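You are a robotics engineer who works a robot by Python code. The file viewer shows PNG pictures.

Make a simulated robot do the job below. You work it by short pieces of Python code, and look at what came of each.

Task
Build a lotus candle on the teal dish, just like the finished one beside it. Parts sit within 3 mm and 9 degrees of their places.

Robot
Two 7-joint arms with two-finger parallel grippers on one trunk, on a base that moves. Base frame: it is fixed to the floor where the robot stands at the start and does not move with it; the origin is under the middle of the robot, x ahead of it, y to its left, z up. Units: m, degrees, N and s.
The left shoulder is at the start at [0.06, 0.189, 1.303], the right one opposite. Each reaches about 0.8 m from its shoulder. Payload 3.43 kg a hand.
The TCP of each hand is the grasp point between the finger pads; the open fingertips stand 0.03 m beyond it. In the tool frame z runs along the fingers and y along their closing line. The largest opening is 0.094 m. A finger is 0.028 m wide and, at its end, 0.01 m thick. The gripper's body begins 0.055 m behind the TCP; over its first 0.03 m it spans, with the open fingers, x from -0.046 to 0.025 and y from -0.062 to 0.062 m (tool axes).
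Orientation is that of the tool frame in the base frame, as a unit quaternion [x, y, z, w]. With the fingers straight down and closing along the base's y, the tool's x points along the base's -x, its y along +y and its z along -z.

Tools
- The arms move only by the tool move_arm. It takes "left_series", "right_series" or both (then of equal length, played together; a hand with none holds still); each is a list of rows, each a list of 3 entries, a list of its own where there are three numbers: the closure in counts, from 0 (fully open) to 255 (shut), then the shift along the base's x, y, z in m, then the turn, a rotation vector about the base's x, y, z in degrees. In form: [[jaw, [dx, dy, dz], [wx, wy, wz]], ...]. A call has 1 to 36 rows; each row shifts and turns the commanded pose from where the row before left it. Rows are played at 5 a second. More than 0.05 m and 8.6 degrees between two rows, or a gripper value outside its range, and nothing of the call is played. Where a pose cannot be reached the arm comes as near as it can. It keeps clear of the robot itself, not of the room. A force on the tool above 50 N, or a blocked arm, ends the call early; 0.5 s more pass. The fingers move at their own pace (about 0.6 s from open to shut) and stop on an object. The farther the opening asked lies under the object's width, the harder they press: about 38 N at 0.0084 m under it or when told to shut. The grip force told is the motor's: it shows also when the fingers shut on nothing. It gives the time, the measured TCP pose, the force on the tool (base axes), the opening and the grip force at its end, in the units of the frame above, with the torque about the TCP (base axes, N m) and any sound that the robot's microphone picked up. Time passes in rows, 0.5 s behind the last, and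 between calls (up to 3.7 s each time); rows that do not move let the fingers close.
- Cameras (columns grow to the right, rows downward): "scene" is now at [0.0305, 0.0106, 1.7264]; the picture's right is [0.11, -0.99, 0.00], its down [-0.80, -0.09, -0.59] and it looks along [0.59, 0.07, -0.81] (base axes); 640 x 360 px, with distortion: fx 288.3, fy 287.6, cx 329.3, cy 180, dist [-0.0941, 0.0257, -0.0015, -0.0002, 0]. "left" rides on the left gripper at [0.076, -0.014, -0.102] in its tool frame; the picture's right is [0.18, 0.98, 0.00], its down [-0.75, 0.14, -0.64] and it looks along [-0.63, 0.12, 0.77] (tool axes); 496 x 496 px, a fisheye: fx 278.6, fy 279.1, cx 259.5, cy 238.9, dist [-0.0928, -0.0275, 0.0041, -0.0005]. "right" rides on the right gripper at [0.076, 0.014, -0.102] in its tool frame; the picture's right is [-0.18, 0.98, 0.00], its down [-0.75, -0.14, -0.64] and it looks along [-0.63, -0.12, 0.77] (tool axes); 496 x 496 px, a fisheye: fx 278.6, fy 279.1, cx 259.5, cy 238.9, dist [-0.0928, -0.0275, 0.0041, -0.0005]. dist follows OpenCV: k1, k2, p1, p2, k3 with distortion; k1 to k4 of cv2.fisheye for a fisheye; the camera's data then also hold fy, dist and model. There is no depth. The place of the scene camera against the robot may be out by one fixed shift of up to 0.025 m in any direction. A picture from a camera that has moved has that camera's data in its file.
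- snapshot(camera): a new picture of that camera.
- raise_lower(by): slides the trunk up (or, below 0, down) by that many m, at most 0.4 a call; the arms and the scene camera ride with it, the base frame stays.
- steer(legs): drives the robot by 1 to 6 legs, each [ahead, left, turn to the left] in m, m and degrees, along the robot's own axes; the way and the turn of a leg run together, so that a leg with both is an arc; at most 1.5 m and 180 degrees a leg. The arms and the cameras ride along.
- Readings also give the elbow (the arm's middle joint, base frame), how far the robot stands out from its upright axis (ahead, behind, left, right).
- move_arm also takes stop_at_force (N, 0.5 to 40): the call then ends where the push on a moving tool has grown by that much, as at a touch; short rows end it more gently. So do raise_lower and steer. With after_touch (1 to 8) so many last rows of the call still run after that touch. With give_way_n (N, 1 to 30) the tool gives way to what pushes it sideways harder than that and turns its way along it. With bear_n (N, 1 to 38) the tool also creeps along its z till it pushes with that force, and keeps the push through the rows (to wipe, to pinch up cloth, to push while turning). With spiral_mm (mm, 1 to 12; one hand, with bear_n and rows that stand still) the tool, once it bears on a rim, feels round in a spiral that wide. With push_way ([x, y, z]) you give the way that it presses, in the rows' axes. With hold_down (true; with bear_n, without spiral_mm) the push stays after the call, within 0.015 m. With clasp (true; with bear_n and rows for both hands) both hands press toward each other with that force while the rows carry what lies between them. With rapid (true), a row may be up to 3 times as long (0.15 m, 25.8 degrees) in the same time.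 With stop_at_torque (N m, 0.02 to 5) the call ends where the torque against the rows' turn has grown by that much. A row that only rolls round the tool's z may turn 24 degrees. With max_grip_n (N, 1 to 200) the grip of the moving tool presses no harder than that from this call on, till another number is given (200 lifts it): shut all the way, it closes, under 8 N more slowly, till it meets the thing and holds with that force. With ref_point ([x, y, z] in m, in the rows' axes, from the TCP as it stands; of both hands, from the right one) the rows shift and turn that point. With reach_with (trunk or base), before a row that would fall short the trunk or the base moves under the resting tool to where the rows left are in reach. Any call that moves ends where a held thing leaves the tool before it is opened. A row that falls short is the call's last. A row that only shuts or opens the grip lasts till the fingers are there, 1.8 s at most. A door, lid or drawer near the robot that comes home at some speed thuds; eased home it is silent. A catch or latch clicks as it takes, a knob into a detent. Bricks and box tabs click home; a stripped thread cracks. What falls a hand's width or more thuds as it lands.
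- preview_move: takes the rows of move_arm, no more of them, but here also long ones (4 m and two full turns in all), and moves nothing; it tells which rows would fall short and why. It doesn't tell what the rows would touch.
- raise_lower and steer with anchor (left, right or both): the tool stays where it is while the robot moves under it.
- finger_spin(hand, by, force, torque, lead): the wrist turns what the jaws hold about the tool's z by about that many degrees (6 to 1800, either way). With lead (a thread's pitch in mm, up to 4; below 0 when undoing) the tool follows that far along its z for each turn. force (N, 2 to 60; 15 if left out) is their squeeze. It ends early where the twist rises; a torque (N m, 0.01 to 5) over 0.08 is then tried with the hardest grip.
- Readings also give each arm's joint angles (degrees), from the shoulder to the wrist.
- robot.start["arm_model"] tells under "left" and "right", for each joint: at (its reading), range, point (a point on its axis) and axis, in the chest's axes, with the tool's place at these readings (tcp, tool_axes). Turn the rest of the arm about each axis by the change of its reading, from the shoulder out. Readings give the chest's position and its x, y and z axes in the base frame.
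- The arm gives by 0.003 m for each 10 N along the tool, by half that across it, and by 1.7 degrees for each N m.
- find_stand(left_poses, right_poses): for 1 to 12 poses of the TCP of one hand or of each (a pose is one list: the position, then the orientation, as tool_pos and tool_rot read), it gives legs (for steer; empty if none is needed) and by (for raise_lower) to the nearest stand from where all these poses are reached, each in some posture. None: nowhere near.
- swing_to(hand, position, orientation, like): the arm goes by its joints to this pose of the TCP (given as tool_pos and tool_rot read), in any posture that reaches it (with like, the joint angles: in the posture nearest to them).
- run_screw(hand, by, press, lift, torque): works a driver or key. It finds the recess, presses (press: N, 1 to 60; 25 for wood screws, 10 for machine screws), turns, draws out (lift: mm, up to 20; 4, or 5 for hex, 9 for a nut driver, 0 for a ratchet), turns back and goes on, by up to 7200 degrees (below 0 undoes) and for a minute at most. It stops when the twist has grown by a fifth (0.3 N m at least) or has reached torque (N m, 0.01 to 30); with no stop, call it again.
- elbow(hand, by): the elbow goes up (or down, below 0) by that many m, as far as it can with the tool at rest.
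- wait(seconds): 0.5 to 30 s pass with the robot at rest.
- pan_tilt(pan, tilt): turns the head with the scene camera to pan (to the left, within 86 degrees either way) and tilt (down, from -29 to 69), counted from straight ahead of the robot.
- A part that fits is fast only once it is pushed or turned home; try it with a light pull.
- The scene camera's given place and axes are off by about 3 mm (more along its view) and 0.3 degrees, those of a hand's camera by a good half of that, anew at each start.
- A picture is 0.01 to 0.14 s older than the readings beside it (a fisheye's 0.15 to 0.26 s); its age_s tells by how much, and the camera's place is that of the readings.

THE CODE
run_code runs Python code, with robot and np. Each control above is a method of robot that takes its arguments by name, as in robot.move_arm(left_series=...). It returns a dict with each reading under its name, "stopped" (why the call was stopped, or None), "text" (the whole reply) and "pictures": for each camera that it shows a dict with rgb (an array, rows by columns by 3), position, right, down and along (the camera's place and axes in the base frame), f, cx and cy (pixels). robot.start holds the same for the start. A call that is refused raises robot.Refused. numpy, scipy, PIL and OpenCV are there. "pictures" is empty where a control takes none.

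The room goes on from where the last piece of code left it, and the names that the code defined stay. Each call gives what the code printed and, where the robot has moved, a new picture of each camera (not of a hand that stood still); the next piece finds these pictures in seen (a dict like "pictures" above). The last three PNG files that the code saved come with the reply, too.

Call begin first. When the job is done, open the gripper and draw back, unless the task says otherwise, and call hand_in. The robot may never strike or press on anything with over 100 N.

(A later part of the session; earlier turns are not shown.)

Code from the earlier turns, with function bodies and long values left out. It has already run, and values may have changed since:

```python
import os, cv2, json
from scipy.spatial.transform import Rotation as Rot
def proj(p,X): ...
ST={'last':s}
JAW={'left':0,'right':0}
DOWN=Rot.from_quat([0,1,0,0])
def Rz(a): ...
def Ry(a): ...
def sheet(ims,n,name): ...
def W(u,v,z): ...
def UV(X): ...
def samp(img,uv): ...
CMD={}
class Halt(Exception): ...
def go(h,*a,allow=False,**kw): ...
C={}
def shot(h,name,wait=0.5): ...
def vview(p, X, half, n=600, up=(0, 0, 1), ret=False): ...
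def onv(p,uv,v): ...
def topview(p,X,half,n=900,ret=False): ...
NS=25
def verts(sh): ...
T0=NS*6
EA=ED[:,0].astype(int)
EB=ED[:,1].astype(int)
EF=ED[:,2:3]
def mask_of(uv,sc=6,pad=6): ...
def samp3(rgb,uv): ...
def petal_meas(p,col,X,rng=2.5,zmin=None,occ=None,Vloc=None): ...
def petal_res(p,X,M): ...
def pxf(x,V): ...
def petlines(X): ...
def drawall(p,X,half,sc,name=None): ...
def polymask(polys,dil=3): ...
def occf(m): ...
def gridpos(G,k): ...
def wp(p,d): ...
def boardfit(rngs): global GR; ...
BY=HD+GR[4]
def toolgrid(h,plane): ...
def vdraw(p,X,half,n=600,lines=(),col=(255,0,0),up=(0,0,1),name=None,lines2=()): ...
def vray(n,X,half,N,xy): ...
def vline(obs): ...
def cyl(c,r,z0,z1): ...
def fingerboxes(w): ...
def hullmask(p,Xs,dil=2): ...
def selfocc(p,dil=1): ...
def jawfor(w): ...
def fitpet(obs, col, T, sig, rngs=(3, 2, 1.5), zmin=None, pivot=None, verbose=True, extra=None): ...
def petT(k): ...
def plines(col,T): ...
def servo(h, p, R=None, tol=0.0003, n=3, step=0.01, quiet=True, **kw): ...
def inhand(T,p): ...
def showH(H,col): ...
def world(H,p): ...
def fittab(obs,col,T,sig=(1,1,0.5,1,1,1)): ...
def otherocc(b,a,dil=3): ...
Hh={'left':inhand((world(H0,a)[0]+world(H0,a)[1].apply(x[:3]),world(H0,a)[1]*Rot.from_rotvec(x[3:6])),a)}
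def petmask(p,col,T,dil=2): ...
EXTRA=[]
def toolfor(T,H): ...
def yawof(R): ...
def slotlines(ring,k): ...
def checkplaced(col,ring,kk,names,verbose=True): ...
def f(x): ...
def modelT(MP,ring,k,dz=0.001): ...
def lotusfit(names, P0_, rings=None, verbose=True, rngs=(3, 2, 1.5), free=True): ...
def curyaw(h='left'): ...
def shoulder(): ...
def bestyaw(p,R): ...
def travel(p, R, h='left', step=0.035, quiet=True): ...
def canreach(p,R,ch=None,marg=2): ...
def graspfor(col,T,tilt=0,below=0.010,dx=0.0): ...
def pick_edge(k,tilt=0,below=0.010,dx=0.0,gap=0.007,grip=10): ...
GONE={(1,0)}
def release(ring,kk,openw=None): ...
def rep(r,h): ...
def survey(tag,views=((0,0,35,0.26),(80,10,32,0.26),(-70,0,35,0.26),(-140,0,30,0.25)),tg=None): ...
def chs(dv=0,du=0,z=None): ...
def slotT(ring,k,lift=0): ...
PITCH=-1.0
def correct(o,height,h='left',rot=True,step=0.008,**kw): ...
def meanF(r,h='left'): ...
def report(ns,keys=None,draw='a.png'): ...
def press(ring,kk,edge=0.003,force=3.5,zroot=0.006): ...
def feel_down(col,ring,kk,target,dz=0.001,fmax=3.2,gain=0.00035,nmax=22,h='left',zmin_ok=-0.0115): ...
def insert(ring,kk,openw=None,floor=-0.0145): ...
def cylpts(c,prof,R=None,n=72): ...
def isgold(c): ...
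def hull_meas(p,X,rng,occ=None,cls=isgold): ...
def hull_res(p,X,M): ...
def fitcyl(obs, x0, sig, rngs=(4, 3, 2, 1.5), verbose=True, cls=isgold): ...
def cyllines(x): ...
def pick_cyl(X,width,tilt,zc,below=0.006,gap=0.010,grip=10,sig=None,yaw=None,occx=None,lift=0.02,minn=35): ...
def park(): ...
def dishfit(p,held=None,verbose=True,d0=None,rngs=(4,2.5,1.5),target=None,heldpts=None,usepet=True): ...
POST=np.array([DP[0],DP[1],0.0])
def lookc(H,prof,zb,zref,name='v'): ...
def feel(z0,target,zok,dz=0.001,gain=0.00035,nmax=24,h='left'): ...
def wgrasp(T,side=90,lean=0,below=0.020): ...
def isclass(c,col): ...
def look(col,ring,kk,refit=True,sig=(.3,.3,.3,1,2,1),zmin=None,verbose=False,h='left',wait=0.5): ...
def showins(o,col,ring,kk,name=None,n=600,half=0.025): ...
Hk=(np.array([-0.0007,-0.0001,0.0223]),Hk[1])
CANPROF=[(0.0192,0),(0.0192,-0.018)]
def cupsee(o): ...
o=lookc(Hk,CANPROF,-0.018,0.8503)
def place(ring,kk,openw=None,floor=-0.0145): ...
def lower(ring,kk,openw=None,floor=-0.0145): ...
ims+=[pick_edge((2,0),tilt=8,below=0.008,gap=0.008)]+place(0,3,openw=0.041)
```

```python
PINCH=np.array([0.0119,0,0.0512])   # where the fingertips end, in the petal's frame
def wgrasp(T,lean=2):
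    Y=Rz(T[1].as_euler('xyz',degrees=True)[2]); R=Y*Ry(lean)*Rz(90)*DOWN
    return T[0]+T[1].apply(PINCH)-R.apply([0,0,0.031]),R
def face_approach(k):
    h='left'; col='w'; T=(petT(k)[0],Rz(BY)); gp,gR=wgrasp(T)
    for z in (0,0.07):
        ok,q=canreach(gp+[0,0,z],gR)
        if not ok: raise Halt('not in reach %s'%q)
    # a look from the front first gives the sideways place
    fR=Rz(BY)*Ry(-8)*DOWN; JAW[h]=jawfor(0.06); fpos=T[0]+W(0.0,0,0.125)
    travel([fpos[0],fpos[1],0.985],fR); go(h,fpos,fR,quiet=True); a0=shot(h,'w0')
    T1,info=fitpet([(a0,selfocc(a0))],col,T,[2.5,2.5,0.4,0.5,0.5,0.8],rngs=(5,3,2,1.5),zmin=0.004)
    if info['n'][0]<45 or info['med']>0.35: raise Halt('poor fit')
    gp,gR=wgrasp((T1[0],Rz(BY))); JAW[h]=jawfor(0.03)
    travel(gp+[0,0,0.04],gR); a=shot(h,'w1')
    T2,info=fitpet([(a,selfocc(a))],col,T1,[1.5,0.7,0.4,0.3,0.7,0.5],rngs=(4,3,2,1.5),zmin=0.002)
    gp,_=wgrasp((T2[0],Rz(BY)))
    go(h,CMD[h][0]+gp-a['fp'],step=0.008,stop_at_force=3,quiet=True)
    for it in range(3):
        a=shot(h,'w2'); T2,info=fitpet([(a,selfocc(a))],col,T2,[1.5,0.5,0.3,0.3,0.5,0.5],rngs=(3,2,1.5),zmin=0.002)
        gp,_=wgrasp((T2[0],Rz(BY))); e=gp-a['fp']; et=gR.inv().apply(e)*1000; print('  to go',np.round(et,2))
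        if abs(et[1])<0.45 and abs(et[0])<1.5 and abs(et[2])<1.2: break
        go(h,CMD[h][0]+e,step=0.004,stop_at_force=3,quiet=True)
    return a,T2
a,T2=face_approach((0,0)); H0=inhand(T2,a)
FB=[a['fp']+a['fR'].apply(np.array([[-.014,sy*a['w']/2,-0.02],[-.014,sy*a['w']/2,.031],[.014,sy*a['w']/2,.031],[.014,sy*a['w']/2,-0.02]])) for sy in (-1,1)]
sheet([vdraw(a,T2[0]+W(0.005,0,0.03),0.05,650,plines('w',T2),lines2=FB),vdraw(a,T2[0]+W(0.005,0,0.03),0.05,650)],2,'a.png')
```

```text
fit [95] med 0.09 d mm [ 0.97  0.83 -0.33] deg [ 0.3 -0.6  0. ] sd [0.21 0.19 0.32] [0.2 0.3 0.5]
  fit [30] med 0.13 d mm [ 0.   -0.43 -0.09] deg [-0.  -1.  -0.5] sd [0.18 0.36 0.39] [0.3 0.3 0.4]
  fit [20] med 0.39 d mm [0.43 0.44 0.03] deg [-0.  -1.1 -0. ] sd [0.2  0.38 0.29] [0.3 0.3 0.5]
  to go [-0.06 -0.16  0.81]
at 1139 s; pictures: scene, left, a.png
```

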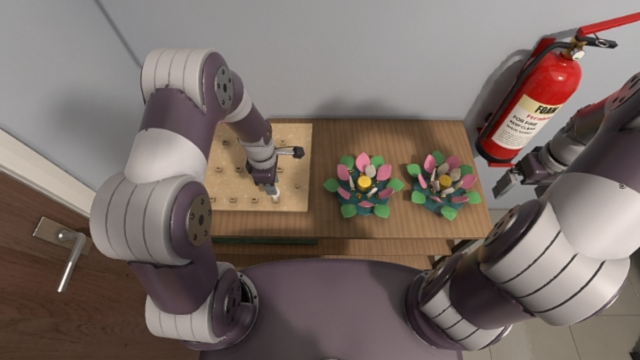

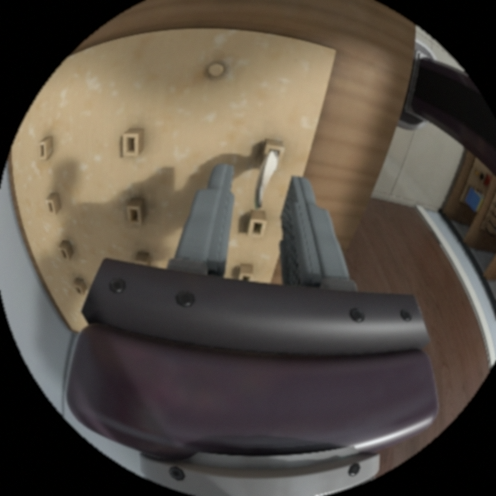

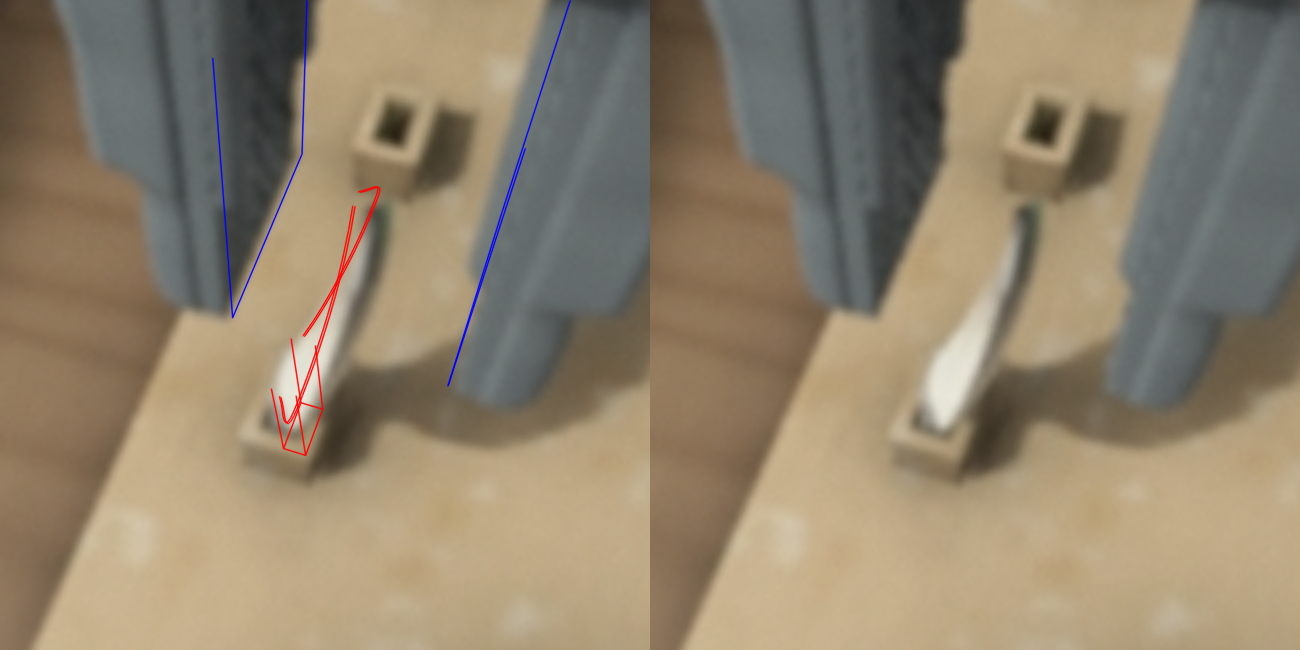

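```python
def wgrasp(T,lean=2,tilt=0,side=90):
    Y=Rz(T[1].as_euler('xyz',degrees=True)[2]); R=Y*Ry(lean)*Rz(side)*Ry(-tilt)*DOWN
    return T[0]+T[1].apply(PINCH)-R.apply([0,0,0.031]),R
for tilt in (15,20):
  for side in (90,-90):
    print(tilt,side)
    for nm,T in [(k,(petT(k)[0],Rz(BY))) for k in [(0,0),(0,4),(1,5)]]+[(kk,slotT(0,kk,0.002)) for kk in (0,2,4)]:
        p,R=wgrasp(T,2,tilt,side); print('  ',nm,[(int(o),list(map(int,q))) for o,q in (canreach(p+[0,0,z],R) for z in (0,0.09))])
```

```text
15 90
   (0, 0) [(1, [-14, 26, 41, 92, -30, 29, 130]), (1, [-14, 18, 29, 102, -23, 39, 122])]
   (0, 4) [(1, [27, 29, 43, 81, -34, 26, 93]), (1, [27, 22, 29, 93, -26, 33, 84])]
   (1, 5) [(1, [28, 59, 15, 59, -21, 43, 76]), (1, [28, 50, 12, 63, -18, 51, 72])]
   0 [(0, [-35, 71, -12, 78, -5, 53, 158]), (0, [-35, 57, -12, 87, -5, 53, 158])]
   2 [(1, [-31, 34, 36, 82, 31, 30, -117]), (1, [-31, 26, 26, 90, 25, 39, -109])]
   4 [(1, [-48, 43, 28, 73, -26, 29, 70]), (1, [-48, 35, 21, 79, -20, 38, 63])]
15 -90
   (0, 0) [(1, [6, 24, 45, 92, 33, 28, -127]), (1, [6, 16, 30, 103, 25, 37, -118])]
   (0, 4) [(1, [41, 48, 21, 76, 14, 47, -141]), (0, [41, 52, -12, 99, 12, 53, -139])]
   (1, 5) [(0, [38, 76, -12, 66, 12, 53, -136]), (0, [38, 63, -12, 75, 12, 53, -135])]
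   0 [(1, [-29, 38, 33, 76, 25, 23, -54]), (1, [-29, 30, 24, 84, 19, 31, -46])]
   2 [(1, [-47, 40, 29, 81, -26, 36, 129]), (1, [-47, 30, 23, 87, -21, 45, 123])]
   4 [(0, [-38, 72, -12, 76, 9, 53, -147]), (0, [-39, 58, -12, 85, 9, 53, -146])]
20 90
   (0, 0) [(1, [-17, 27, 42, 90, -35, 34, 138]), (1, [-17, 19, 30, 100, -28, 42, 129])]
   (0, 4) [(1, [25, 24, 53, 75, -44, 28, 104]), (1, [25, 19, 35, 91, -36, 33, 94])]
   (1, 5) [(1, [26, 57, 19, 59, -29, 41, 85]), (1, [26, 47, 15, 65, -25, 48, 79])]
   0 [(0, [-36, 71, -12, 78, -7, 53, 160]), (0, [-36, 58, -12, 87, -7, 53, 160])]
   2 [(1, [-28, 34, 39, 79, 38, 34, -126]), (1, [-28, 26, 28, 88, 32, 41, -117])]
   4 [(1, [-50, 38, 38, 69, -37, 28, 81]), (1, [-50, 31, 27, 80, -30, 35, 73])]
20 -90
   (0, 0) [(1, [9, 24, 47, 89, 39, 32, -135]), (1, [9, 16, 32, 101, 31, 40, -125])]
   (0, 4) [(1, [42, 53, 17, 74, 17, 53, -145]), (0, [42, 52, -12, 99, 16, 53, -143])]
   (1, 5) [(0, [40, 76, -12, 67, 16, 53, -139]), (0, [39, 63, -12, 76, 16, 53, -138])]
   0 [(1, [-27, 30, 49, 68, 37, 21, -66]), (1, [-27, 25, 31, 84, 29, 26, -57])]
   2 [(1, [-50, 41, 29, 78, -31, 41, 135]), (1, [-50, 32, 23, 85, -26, 49, 129])]
   4 [(0, [-37, 72, -12, 77, 13, 53, -150]), (0, [-37, 58, -12, 86, 12, 53, -149])]
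at 1139 s; pictures: none, as the robot has not moved
```

```python
_petal_meas=petal_meas
def petal_meas(p,col,X,rng=2.5,zmin=None,occ=None,Vloc=None):
    if not (col=='w' and ST.get('ratio')): return _petal_meas(p,col,X,rng,zmin,occ,Vloc)
    f=cv2.GaussianBlur(p['rgb'].astype(np.float32),(0,0),0.6); F=f[...,2]/(f[...,0]+1); uv=proj(p,X)
    ins=mask_of(uv); m=uv[EA]*(1-EF)+uv[EB]*EF; e=uv[EB]-uv[EA]; Ln=np.linalg.norm(e,axis=1)+1e-9; n=np.stack([e[:,1],-e[:,0]],1)/Ln[:,None]
    a=ins(m+0.35*n); b=ins(m-0.35*n); n[a&~b]*=-1
    ok=(a!=b)&(Ln>0.6)&~ins(m+2*n)&~ins(m+3.2*n)&ins(m-2.0*n)
    if zmin is not None: ok&=((Vloc[EA]*(1-EF)+Vloc[EB]*EF)[:,2]>zmin)
    ts=np.arange(-rng-3,rng+3.01,0.25); out=[]
    for i in np.where(ok)[0]:
        if occ is not None and (occ(m[i]+3*n[i]) or occ(m[i])): continue
        y=samp(F,m[i]+np.outer(ts,n[i])); gg=y[6:-12]-y[12:-6]; tt=ts[9:-9]; g=gg*((y[:-18]>0.76)&(y[:-18]<1.05)&(y[18:]<0.77)); j=np.argmax(g)
        if g[j]<0.03 or j==0 or j==len(g)-1: continue
        lo=max(0,j-6);hi=min(len(gg),j+7); w=np.maximum(gg[lo:hi]-0.6*gg[lo:hi].max(),0); t=(w*tt[lo:hi]).sum()/w.sum()
        if abs(t)<=rng: out.append((i,*(m[i]+t*n[i]),*n[i]))
    return np.array(out).reshape(-1,5)
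def petlines(X):
    Vb=X[:T0].reshape(NS,6,3); T=X[T0:]
    return [Vb[:,j] for j in (0,2)]+([Vb[:,1]] if ST.get('ratio') else [])+[T[[0,1,2,3,0]]]+[T[[i,i+4]] for i in range(4)]
def face_approach(k,side,tilt=18):
    h='left'; col='w'; T=(petT(k)[0],Rz(BY)); G=lambda T: wgrasp((T[0],Rz(BY)),2,tilt,side); gp,gR=G(T); ST['ratio']=False
    for z in (0,0.07):
        ok,q=canreach(gp+[0,0,z],gR)
        if not ok: raise Halt('not in reach %s'%q)
    fR=Rz(BY)*Ry(-8)*DOWN; JAW[h]=jawfor(0.06); fpos=T[0]+W(0.0,0,0.125)
    travel([fpos[0],fpos[1],0.97],fR); go(h,fpos,fR,quiet=True); a0=shot(h,'w0')
    T1,info=fitpet([(a0,selfocc(a0))],col,T,[2.5,2.5,0.4,0.5,0.5,0.8],rngs=(5,3,2,1.5),zmin=0.004)
    if info['n'][0]<45 or info['med']>0.35: raise Halt('poor fit')
    gp,gR=G(T1); JAW[h]=jawfor(0.03); ST['ratio']=True
    travel(gp+[0,0,0.04],gR); a=shot(h,'w1')
    T2,info=fitpet([(a,selfocc(a))],col,(T1[0],Rz(BY)),[1.5,1.0,0.3,0.3,0.5,0.5],rngs=(4,3,2,1.5),zmin=0.002)
    go(h,CMD[h][0]+G(T2)[0]-a['fp'],step=0.008,stop_at_force=3,quiet=True)
    for it in range(4):
        a=shot(h,'w2'); T2,info=fitpet([(a,selfocc(a))],col,(T2[0],Rz(BY)),[1.5,1.0,0.3,0.3,0.5,0.5],rngs=(3,2,1.5),zmin=0.002)
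        e=G(T2)[0]-a['fp']; et=gR.inv().apply(e)*1000; print('  to go',np.round(et,2))
        if abs(et[1])<0.45 and abs(et[0])<1.5 and abs(et[2])<1.2: break
        go(h,CMD[h][0]+e,step=0.004,stop_at_force=3,quiet=True)
    return C['w2'],T2
def showw(a,T,name='a.png'):
    FB=[a['fp']+a['fR'].apply(np.array([[-.014,sy*a['w']/2,.031],[.014,sy*a['w']/2,.031]])) for sy in (-1,1)]
    sheet([vdraw(a,T[0]+T[1].apply([0.005,0,0.028]),0.045,600,plines('w',T),lines2=FB),vdraw(a,T[0]+T[1].apply([0.005,0,0.028]),0.045,600)],2,name)
go('left',CMD['left'][0]+[0,0,0.06],step=0.01,quiet=True)
a,T2=face_approach((0,0),-90); H0=inhand(T2,a); showw(a,T2)
```

```text
fit [92] med 0.12 d mm [ 0.67 -0.06 -0.62] deg [ 0.1 -0.8 -0.2] sd [0.21 0.18 0.33] [0.2 0.3 0.5]
  fit [65] med 0.19 d mm [-0.38  0.09  0.2 ] deg [ 0.1  0.6 -0.6] sd [0.14 0.34 0.29] [0.3 0.2 0.2]
  fit [48] med 0.19 d mm [0.09 0.51 0.07] deg [ 0.1  0.3 -0.2] sd [0.13 0.32 0.29] [0.3 0.2 0.3]
  to go [ 0.62 -0.   -0.27]
at 1151 s; pictures: scene, left, a.png
```

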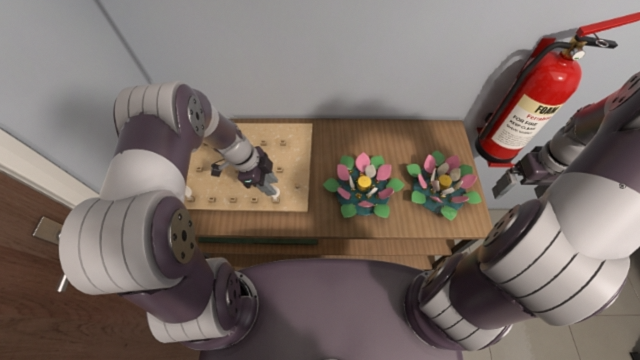

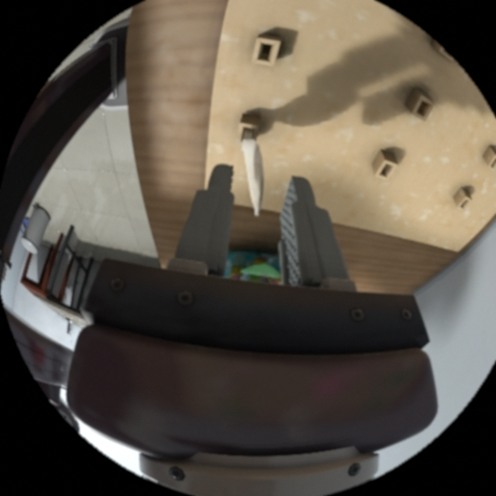

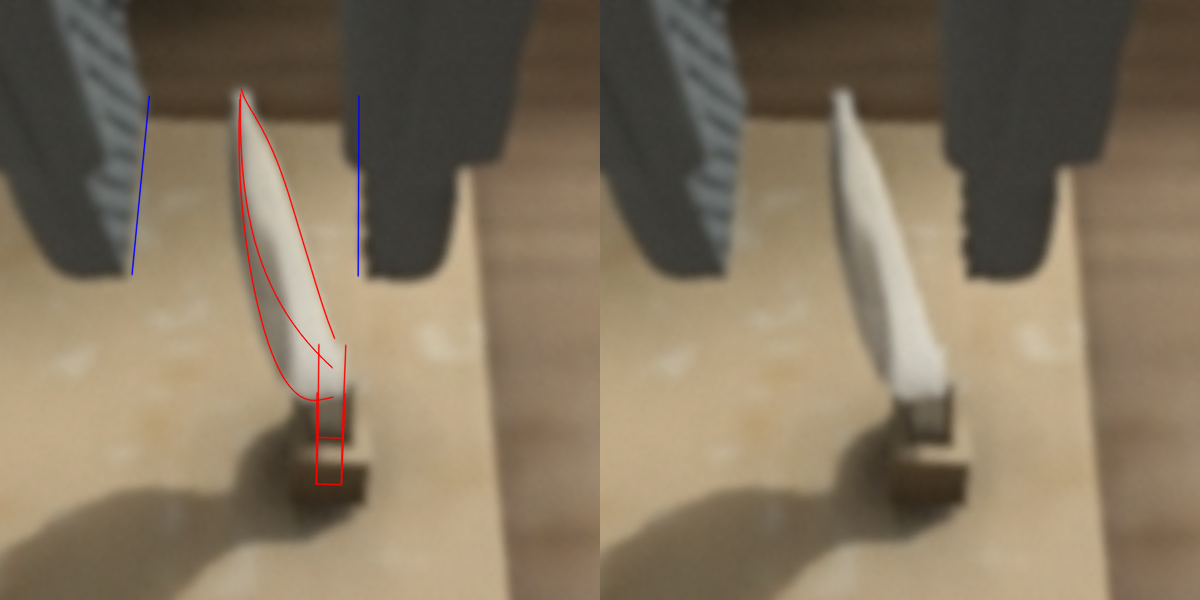

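```python
for j in (235,244,250,255):
    r=go('left',jaw=j,max_grip_n=10,tail=4,quiet=True); print(j,r['left_grip_width'],r['left_grip_force'],UV(meanF(r)),r['left_wrist_torque'])
a=shot('left','w3'); T3,info=fitpet([(a,selfocc(a))],'w',world(H0,a),[1.5,.4,.3,.5,3,1.5],pivot=PINCH,zmin=0.002); showw(a,T3)
```

```text
235 0.0074 0.2 [ 0.0809 -0.1412  0.01  ] [0.04, 0.03, -0.03]
244 0.0044 0.0 [ 0.1385 -0.1132 -0.12  ] [0.0, -0.01, -0.02]
250 0.0032 5.3 [ 0.0834 -0.0393  0.    ] [0.04, 0.0, 0.02]
255 0.0027 12.4 [-0.0589  0.2388 -0.03  ] [0.04, -0.01, 0.03]
  fit [24] med 0.11 d mm [-1.03 -0.04  0.02] deg [-0.1 -1.5 -1.2] sd [0.34 0.29 0.28] [0.5 0.6 0.7]
at 1158 s; pictures: scene, left, a.png
```

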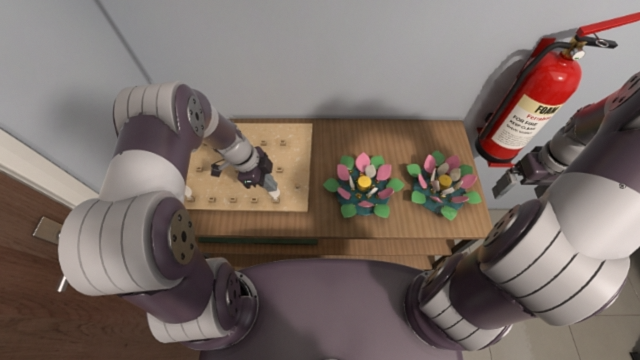

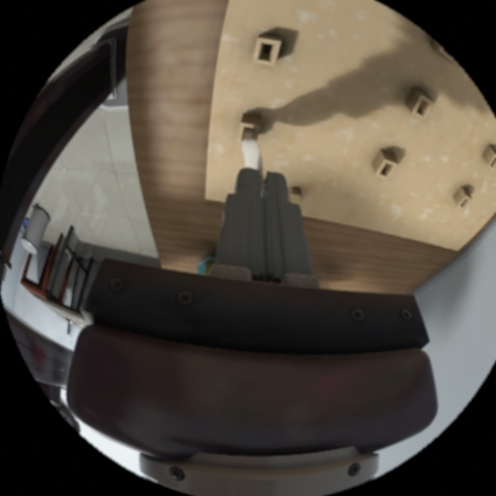

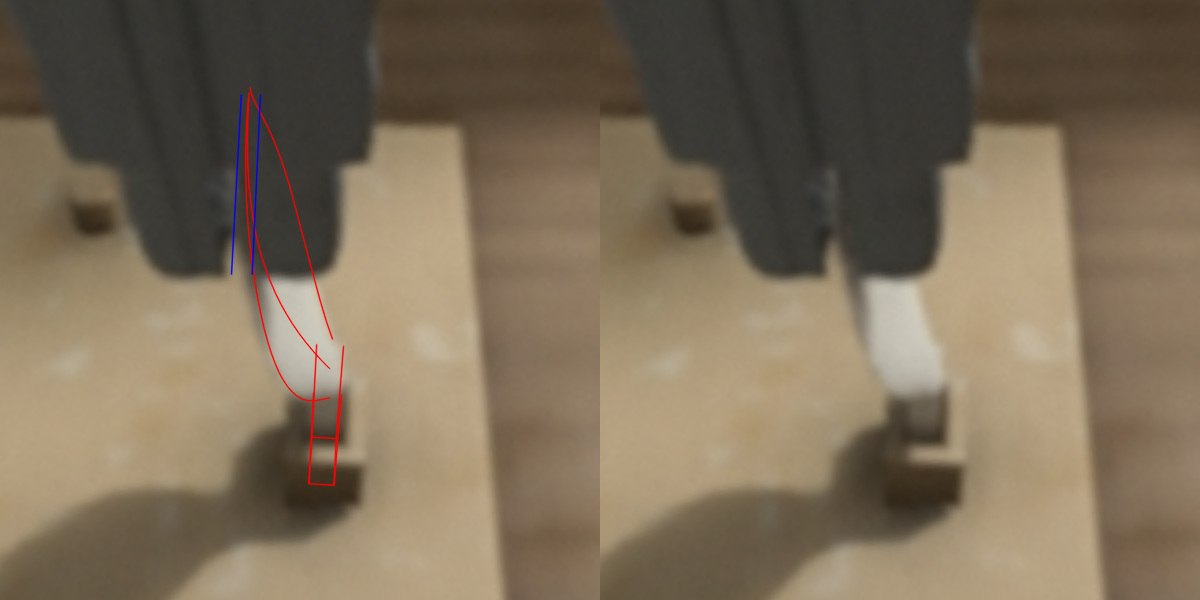

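```python
def face_lift(H0,k):
    go('left',CMD['left'][0]+[0,0,0.018],step=0.003,stop_at_force=6,quiet=True); r=go('left',CMD['left'][0]+[0,0,0.016],step=0.008)
    a=shot('left','w4'); T4,info=fitpet([(a,selfocc(a))],'w',world(H0,a),[1.2,.4,.3,.5,3,1.5],rngs=(4,3,2,1.5),pivot=PINCH)
    Hh['left']=inhand(T4,a); ST['held']='w'; ST['piv']=PINCH; GONE.add(k)
    print('pinch point in tool',(Hh['left'][0]+Hh['left'][1].apply(PINCH))*1000,'tab',(Hh['left'][0]+Hh['left'][1].apply([0,0,-0.0145]))*1000)
    showw(a,T4); return a,T4
a,T4=face_lift(H0,(0,0))
```

```text
left t 1160.4 uvz [ 0.5939 -0.058   0.939 ] F [0.0, 0.2, -0.1] w 0.0027 gf 13.1 q [   8    7   65   77   28   39 -122]   
  fit [28] med 0.11 d mm [-0.18 -0.33  0.14] deg [-0.3 -0.1 -0.4] sd [0.34 0.29 0.28] [0.4 0.5 0.8]
pinch point in tool [-0.0519 -0.013  30.799 ] tab [ 19.7544 -10.228   93.7391]
at 1161 s; pictures: scene, left, a.png
```

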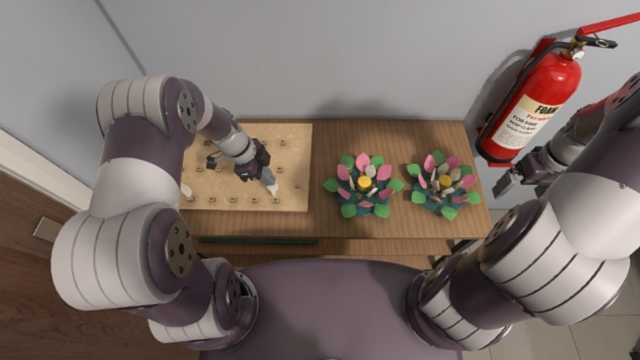

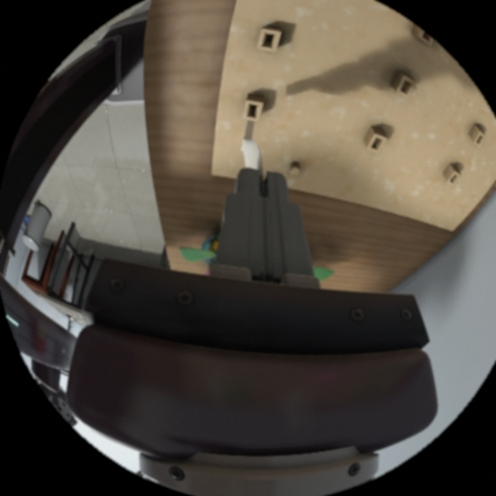

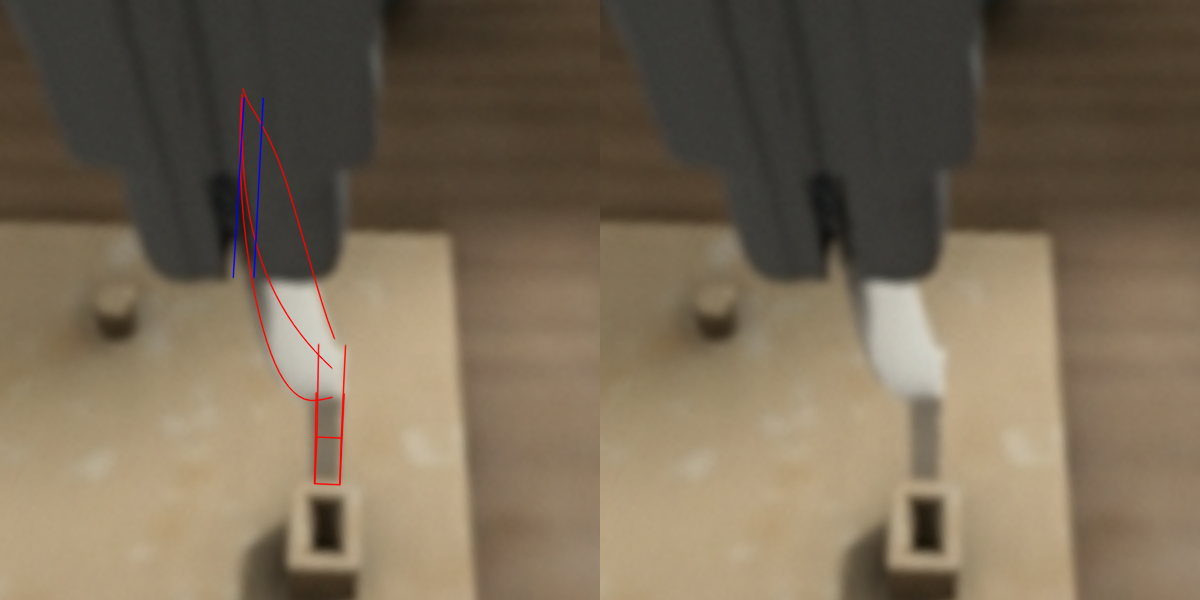

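```python
ST['ratio']=False; ST['ztr']=1.018
p,R=toolfor(slotT(0,0,0.002),Hh['left']); print(canreach([p[0],p[1],1.018],R), 'tab bottom z at travel',1.018+R.apply(Hh['left'][0]+Hh['left'][1].apply([0,0,-0.0145]))[2])
sheet(place(0,0,openw=0.013),3,'a.png')
```

```text
(np.True_, array([-28,  26,  25,  86,  21,  30, -48])) tab bottom z at travel 0.9229294982195309
  tab [ 0.2   0.58 34.07] tilt [ 0.3 -1.8 -0.5] | dish (75, 9, 661) 0.12 [ 1.3  0.5 -0.2] | pet ([29], 0.23, array([ 0. , -0.5, -0.6]))
  tab [-0.48  0.34 34.2 ] tilt [ 0.3 -1.3  0.1] | dish (75, 9, 662) 0.12 [ 1.3  0.5 -0.2] | pet 
  tab [ 0.58 -0.11  9.07] tilt [ 0.3 -1.3  0.1] | dish (67, 6, 610) 0.13 [ 1.7  0.3 -0.2] | pet 
  tab [-1.1  -0.01  2.68] tilt [ 0.2 -1.4  0.1] | dish (66, 6, 605) 0.13 [ 0.6  0.9 -0.6] | pet 
  tab [0.39 0.27 2.64] tilt [ 0.3 -1.3  0.1] | dish (66, 6, 603) 0.13 [1.8 0.2 0.1] | pet 
left t 1172.5 uvz [ 0.6536 -0.3017  0.9194] F [0.3, 0.8, 0.6] w 0.0027 gf 12.8 q [-29  28  50  66  23  23 -51] STOP stopped in row 6 (left hand): the force on the tool changed by as much  
  tab [ 0.55  0.04 -1.35] tilt [ 0.3 -1.3  0.1] | dish (64, 6, 583) 0.14 [ 1.6  0.3 -0.2] | pet 
    -2.2:(0.1 0.8 0.2) -2.7:(-0.1 0.0 0.2) -3.3:(0.3 0.2 -0.5) -4.3:(0.4 -0.1 0.0) -5.3:(0.1 0.1 0.0) -6.5:(0.2 0.5 0.2) -7.9:(0.1 -0.1 0.1) -9.0:(-0.2 -0.2 -0.1) -10.6:(-0.6 -0.1 -0.1) -11.4:(-0.5 0.1 0.4) -11.5:(-0.2 0.1 0.7) -12.1:(0.1 -0.1 2.3)
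  tab [  0.87   0.33 -12.09] tilt [ 0.2 -1.5 -0.4] | dish (60, 6, 547) 0.15 [ 1.7 -0.  -0.2] | pet ([11], 0.13, array([-0.1, -0.2, -0.6]))
  placed w 0 0 offset mm [0.7  0.1  2.18] tilt [-0.9  0.5 -0.9] [36, 63] 0.11
at 1189 s; pictures: scene, left, a.png
```

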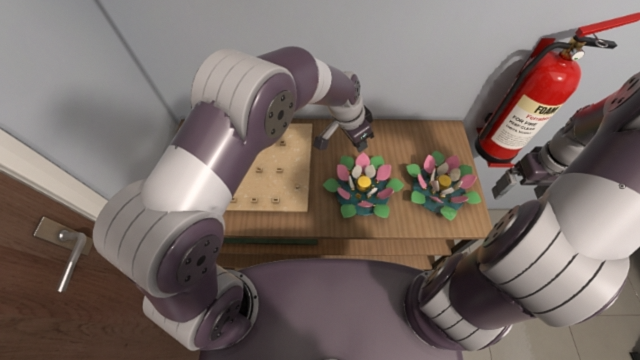

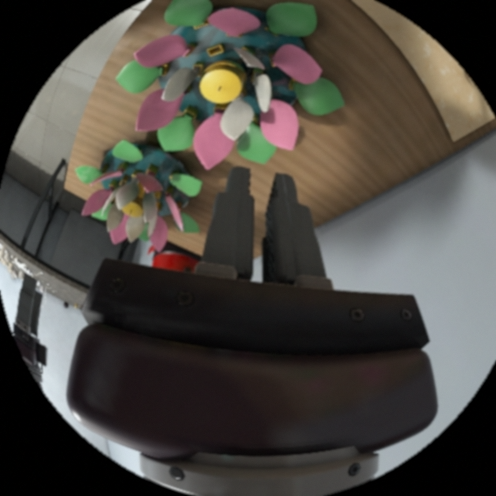

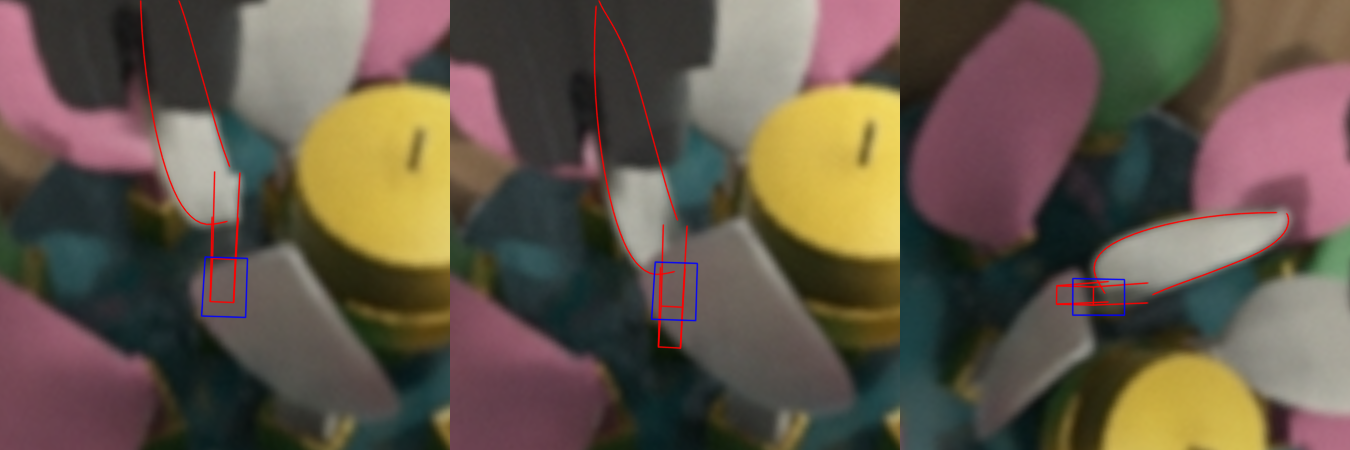

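```python
def face_pick(k,side):
    a,T2=face_approach(k,side); H0=inhand(T2,a)
    for j in (238,247,251,255):
        r=go('left',jaw=j,max_grip_n=10,tail=4,quiet=True)
    print('  grip',r['left_grip_width'],r['left_grip_force'],UV(meanF(r)))
    if not 0.0015<r['left_grip_width']<0.0045: raise Halt('odd width')
    out=face_lift(H0,k); ST['ratio']=False; return out
a,T4=face_pick((0,4),90)
p,R=toolfor(slotT(0,2,0.002),Hh['left']); print(canreach([p[0],p[1],1.018],R),canreach([*CMD['left'][0][:2],1.018],CMD['left'][1]))
```

```text
fit [94] med 0.13 d mm [ 0.9  -1.25 -0.59] deg [ 0.2 -0.6 -0.1] sd [0.21 0.17 0.32] [0.2 0.3 0.5]
  fit [42] med 0.33 d mm [-0.62 -0.57  0.07] deg [0.1 2.1 0.6] sd [0.2  0.4  0.29] [0.3 0.2 0.4]
  fit [34] med 0.35 d mm [-0.09  1.45  0.14] deg [-0.1 -0.1 -0.3] sd [0.15 0.53 0.29] [0.3 0.2 0.4]
  to go [-1.9   0.05  0.39]
  fit [34] med 0.37 d mm [-0.32  0.88  0.08] deg [-0.1 -0.2 -0.2] sd [0.16 0.52 0.29] [0.3 0.2 0.4]
  to go [-0.52 -0.04 -0.02]
  grip 0.0029 12.8 [-0.5793 -0.0232  0.02  ]
left t 1210.8 uvz [0.5981 0.1887 0.9382] F [-1.1, -0.4, 0.3] w 0.0029 gf 13.1 q [ 26  14  62  68 -32  33  91]   
  fit [29] med 0.39 d mm [-0.94 -0.41 -0.12] deg [-0.5 -0.8 -0. ] sd [0.34 0.34 0.29] [0.4 0.4 1. ]
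pinch point in tool [-0.0194  0.9945 30.9785] tab [21.3553  9.2011 93.6991]
(np.True_, array([ -28,   23,   27,   91,   30,   41, -115])) (np.True_, array([ 26,  19,  30,  93, -30,  35,  88]))
at 1211 s; pictures: scene, left, a.png
```

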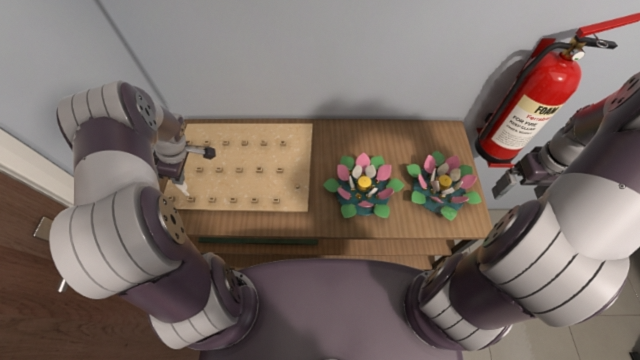

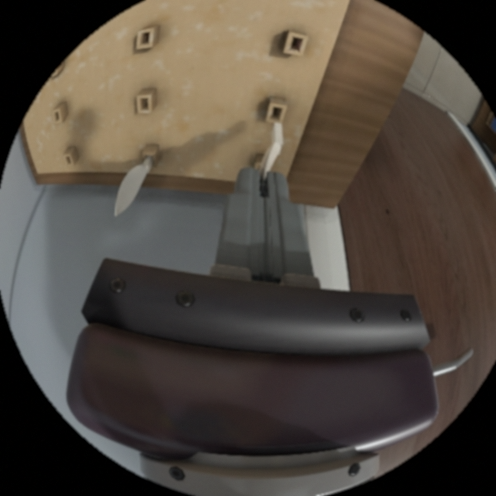

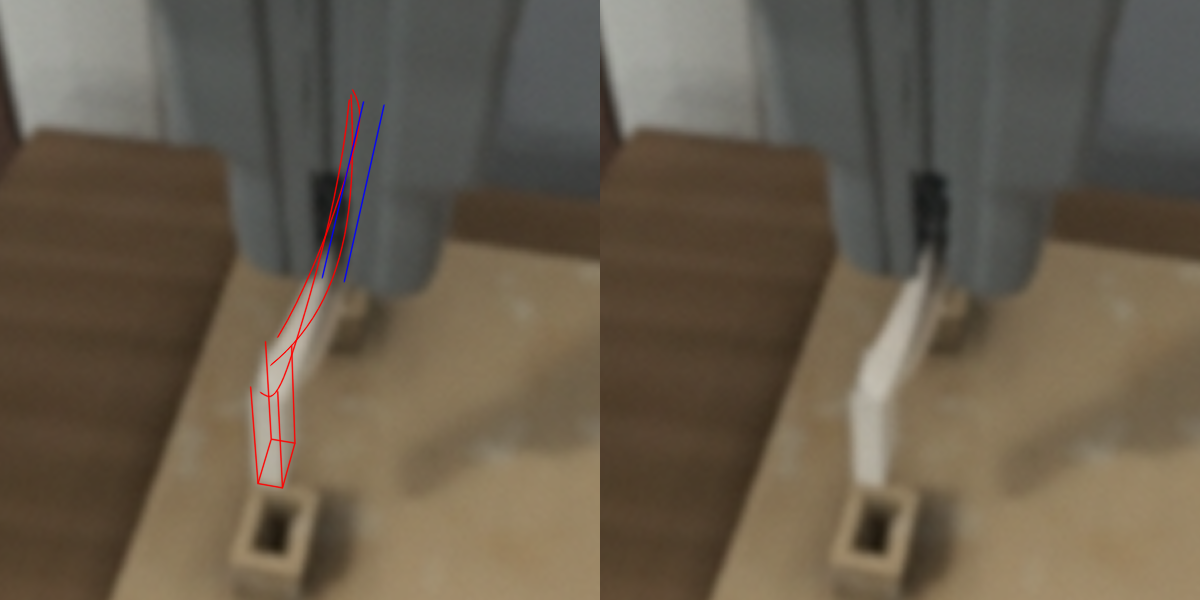

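```python
def face_refit():
    go('left',CMD['left'][0]+W(0.03,0,0.03),quiet=True); a=shot('left','w5'); ST['ratio']=True
    H=Hh['left']; pp=H[0]+H[1].apply(PINCH); tb=H[0]+H[1].apply([0,0,-0.0145])
    # turn the petal about its tab's end so that the pinched part lies between the pads
    ax=H[1].apply([0,1,0]); best=min(np.linspace(-0.06,0.06,121),key=lambda t: abs((tb+Rot.from_rotvec(ax*t).apply(pp-tb))[1]))
    dR=Rot.from_rotvec(ax*best); H=(tb+dR.apply(H[0]-tb),dR*H[1])
    T,info=fitpet([(a,selfocc(a))],'w',world(H,a),[.15,.8,.2,.5,2,1],rngs=(3,2,1.5),pivot=PINCH); Hh['left']=inhand(T,a)
    print('pinch point in tool',(Hh['left'][0]+Hh['left'][1].apply(PINCH))*1000,'tab',(Hh['left'][0]+Hh['left'][1].apply([0,0,-0.0145]))*1000)
    sheet([vdraw(a,T[0]+T[1].apply([0.003,0,0.008]),0.028,600,plines('w',T)),vdraw(a,T[0]+T[1].apply([0.003,0,0.008]),0.028,600)],2,'a.png'); ST['ratio']=False
face_refit()
```

```text
fit [27] med 0.40 d mm [-0.09 -0.34  0.04] deg [-0.1  0.7 -0.3] sd [0.14 0.5  0.2 ] [0.4 0.2 0.8]
pinch point in tool [ 0.3389  0.0907 30.9574] tab [21.6181 10.0682 93.4534]
at 1213 s; pictures: scene, left, a.png
```

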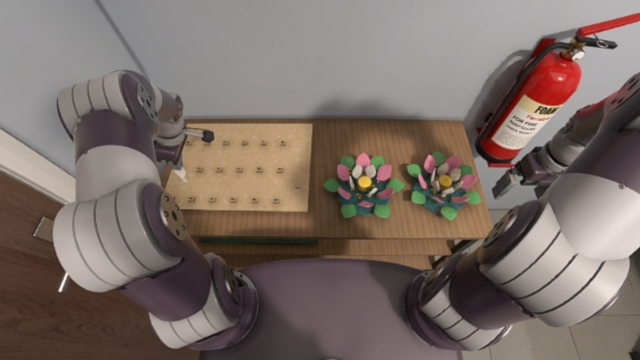

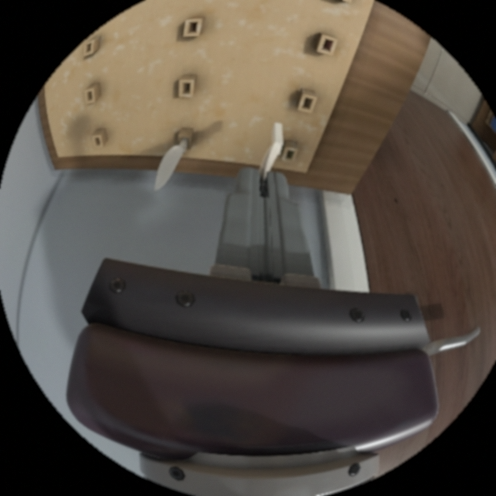

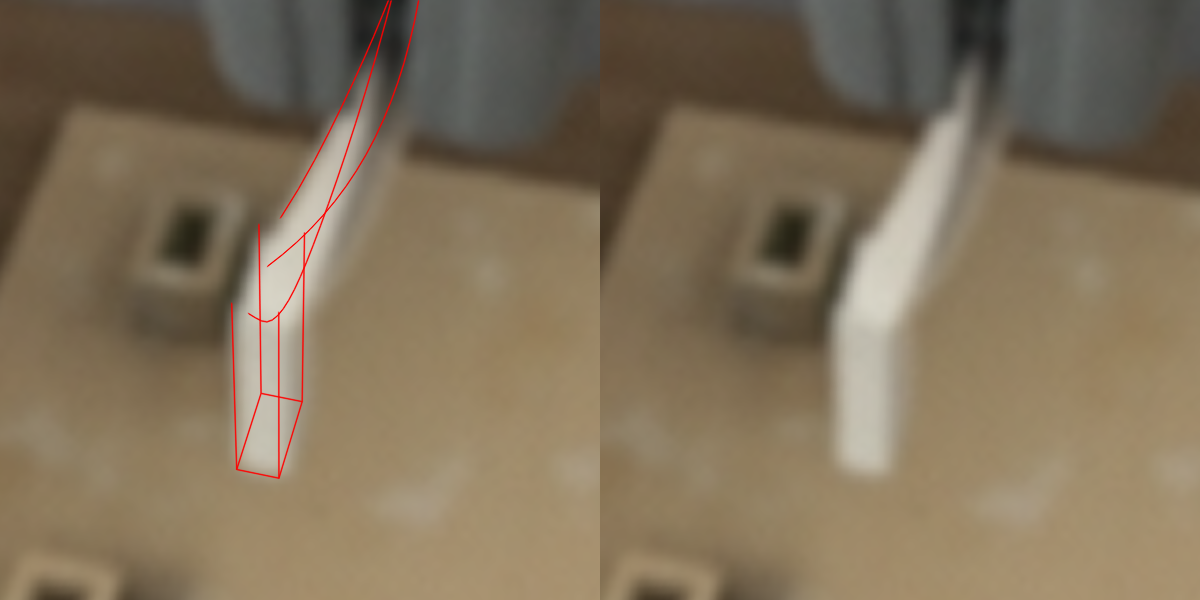

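```python
def nudge_tab(y):
    H=Hh['left']; pp=H[0]+H[1].apply(PINCH); tb=H[0]+H[1].apply([0,0,-0.0145]); ax=H[1].apply([0,1,0])
    t=min(np.linspace(-0.05,0.05,201),key=lambda t: abs((pp+Rot.from_rotvec(ax*t).apply(tb-pp))[1]-y)); dR=Rot.from_rotvec(ax*t); Hh['left']=(pp+dR.apply(H[0]-pp),dR*H[1])
nudge_tab(0.00965)
sheet(place(0,2,openw=0.013),3,'a.png')
```

```text
tab [-1.2   0.77 32.47] tilt [ 0.3 -1.4 -0.3] | dish (70, 5, 651) 0.10 [ 0.3 -0.1 -0.3] | pet ([3], 0.04, array([ 0.4, -0.6, -0.1]))
  tab [-1.87  0.3  32.56] tilt [-0.1 -0.8 -0.2] | dish (69, 5, 644) 0.10 [ 0.3 -0.1 -0.3] | pet 
  tab [-0.25 -0.5   8.71] tilt [-0.1 -0.8 -0.2] | dish (62, 3, 595) 0.11 [-0.6 -0.8 -0.4] | pet 
  tab [ 0.94 -0.07  3.76] tilt [-0.1 -0.8 -0.2] | dish (58, 1, 578) 0.11 [-0.4 -0.4 -0.7] | pet 
  tab [-0.46  0.29  2.83] tilt [-0.1 -0.7 -0.2] | dish (61, 3, 589) 0.12 [-0.4 -0.  -1. ] | pet 
  tab [-0.39  0.22  1.98] tilt [-0.1 -0.8 -0.2] | dish (61, 3, 585) 0.11 [-0.4 -0.8 -0.8] | pet 
  tab [ 0.22 -0.7   3.09] tilt [-0.1 -0.8 -0.2] | dish (60, 2, 583) 0.11 [-0.4 -0.5 -0.5] | pet 
left t 1230.3 uvz [ 0.5898 -0.2997  0.9188] F [0.4, 0.2, -0.3] w 0.0029 gf 13.1 q [ -28   24   57   63   31   39 -116] STOP stopped in row 6 (left hand): the force on the tool changed by as much  
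  tab [-0.08  0.03 -1.51] tilt [-0.2 -0.8 -0.2] | dish (57, 0, 574) 0.12 [-0.1 -0.2 -0.7] | pet 
    -2.3:(0.6 -1.4 1.2) -3.0:(-0.1 -0.4 0.0) -4.2:(0.1 -0.1 -0.3) -5.3:(-0.0 -0.3 0.1) -6.4:(-0.2 -0.1 0.3) -7.4:(-0.2 0.2 -0.2) -8.1:(-0.5 0.1 -0.2) -9.9:(-0.4 -0.1 0.3) -10.2:(-0.5 0.1 0.1) -11.2:(-0.2 0.1 0.1) -11.6:(-0.7 0.1 0.0) -12.2:(-0.6 0.2 1.9) -13.9:(0.6 -0.4 4.1)
  tab [ -2.48   0.35 -11.96] tilt [-0.   1.5 -0.2] | dish (53, 0, 535) 0.12 [-0.7  0.4  1.1] | pet ([2], 1.08, array([ 0.1,  2.3, -0. ]))
  placed w 0 2 offset mm [0.27 0.15 1.41] tilt [-0.4  1.   5.9] [24, 35] 0.37
at 1249 s; pictures: scene, left, a.png
```

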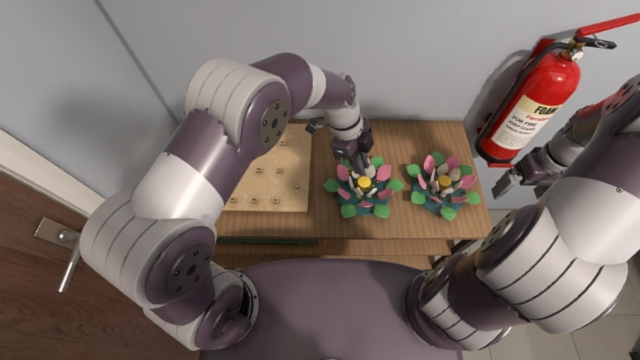

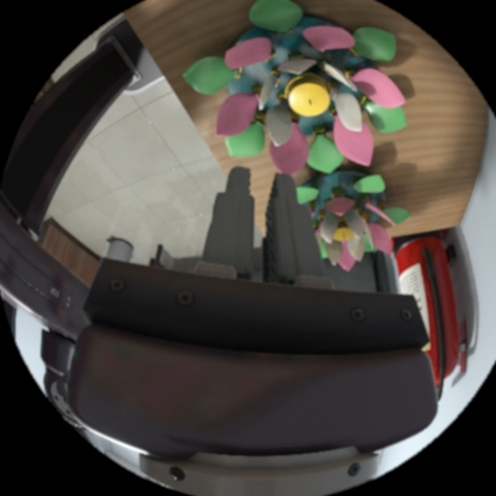

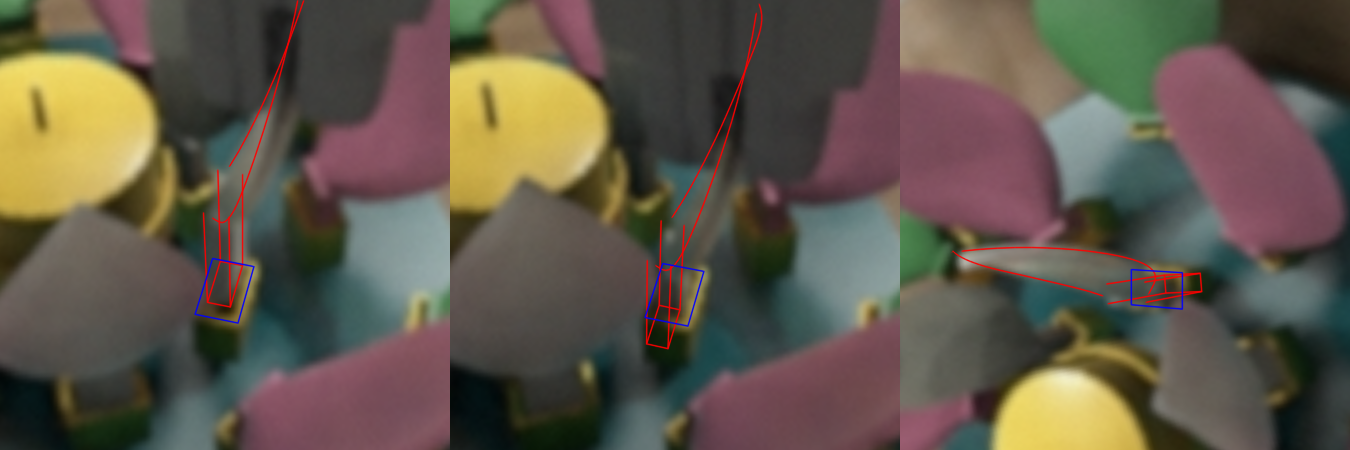

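```python
a,T4=face_pick((1,5),90)
face_refit()
p,R=toolfor(slotT(0,4,0.002),Hh['left']); print(canreach([p[0],p[1],1.018],R),canreach([*CMD['left'][0][:2],1.018],CMD['left'][1]))
```

```text
fit [92] med 0.14 d mm [ 1.12 -1.54 -0.59] deg [ 0.1 -0.6 -0.1] sd [0.21 0.17 0.32] [0.2 0.3 0.5]
  fit [34] med 0.77 d mm [ 1.02 -0.28  0.04] deg [0.  1.7 0.3] sd [0.2  0.45 0.3 ] [0.3 0.3 0.4]
  fit [18] med 0.51 d mm [-0.9   0.57  0.06] deg [0.1 0.1 0.7] sd [0.18 0.6  0.29] [0.3 0.4 0.4]
  to go [-1.33  0.4  -0.44]
  grip 0.0028 12.8 [-0.0128 -0.2841 -0.08  ]
left t 1271.0 uvz [0.7077 0.2512 0.9369] F [-0.1, -0.6, 0.1] w 0.0028 gf 12.8 q [ 27  47  36  45 -23  48  77]   
  fit [21] med 0.16 d mm [-0.59 -0.03  0.01] deg [-0.  -0.7 -1. ] sd [0.49 0.35 0.29] [0.4 0.5 1.2]
pinch point in tool [-1.2134  0.919  30.6038] tab [19.5036  9.6376 93.4758]
  fit [14] med 0.11 d mm [-0.02 -0.31 -0.  ] deg [-0.1  0.6 -0.2] sd [0.15 0.56 0.2 ] [0.4 0.2 1. ]
pinch point in tool [-0.8799  0.0145 30.6327] tab [19.8121 10.3562 93.2665]
(np.True_, array([-49,  31,  23,  81, -25,  36,  68])) (np.False_, array([ 25,  63, -12,  71, -21,  53,  76]))
at 1273 s; pictures: scene, left, a.png
```

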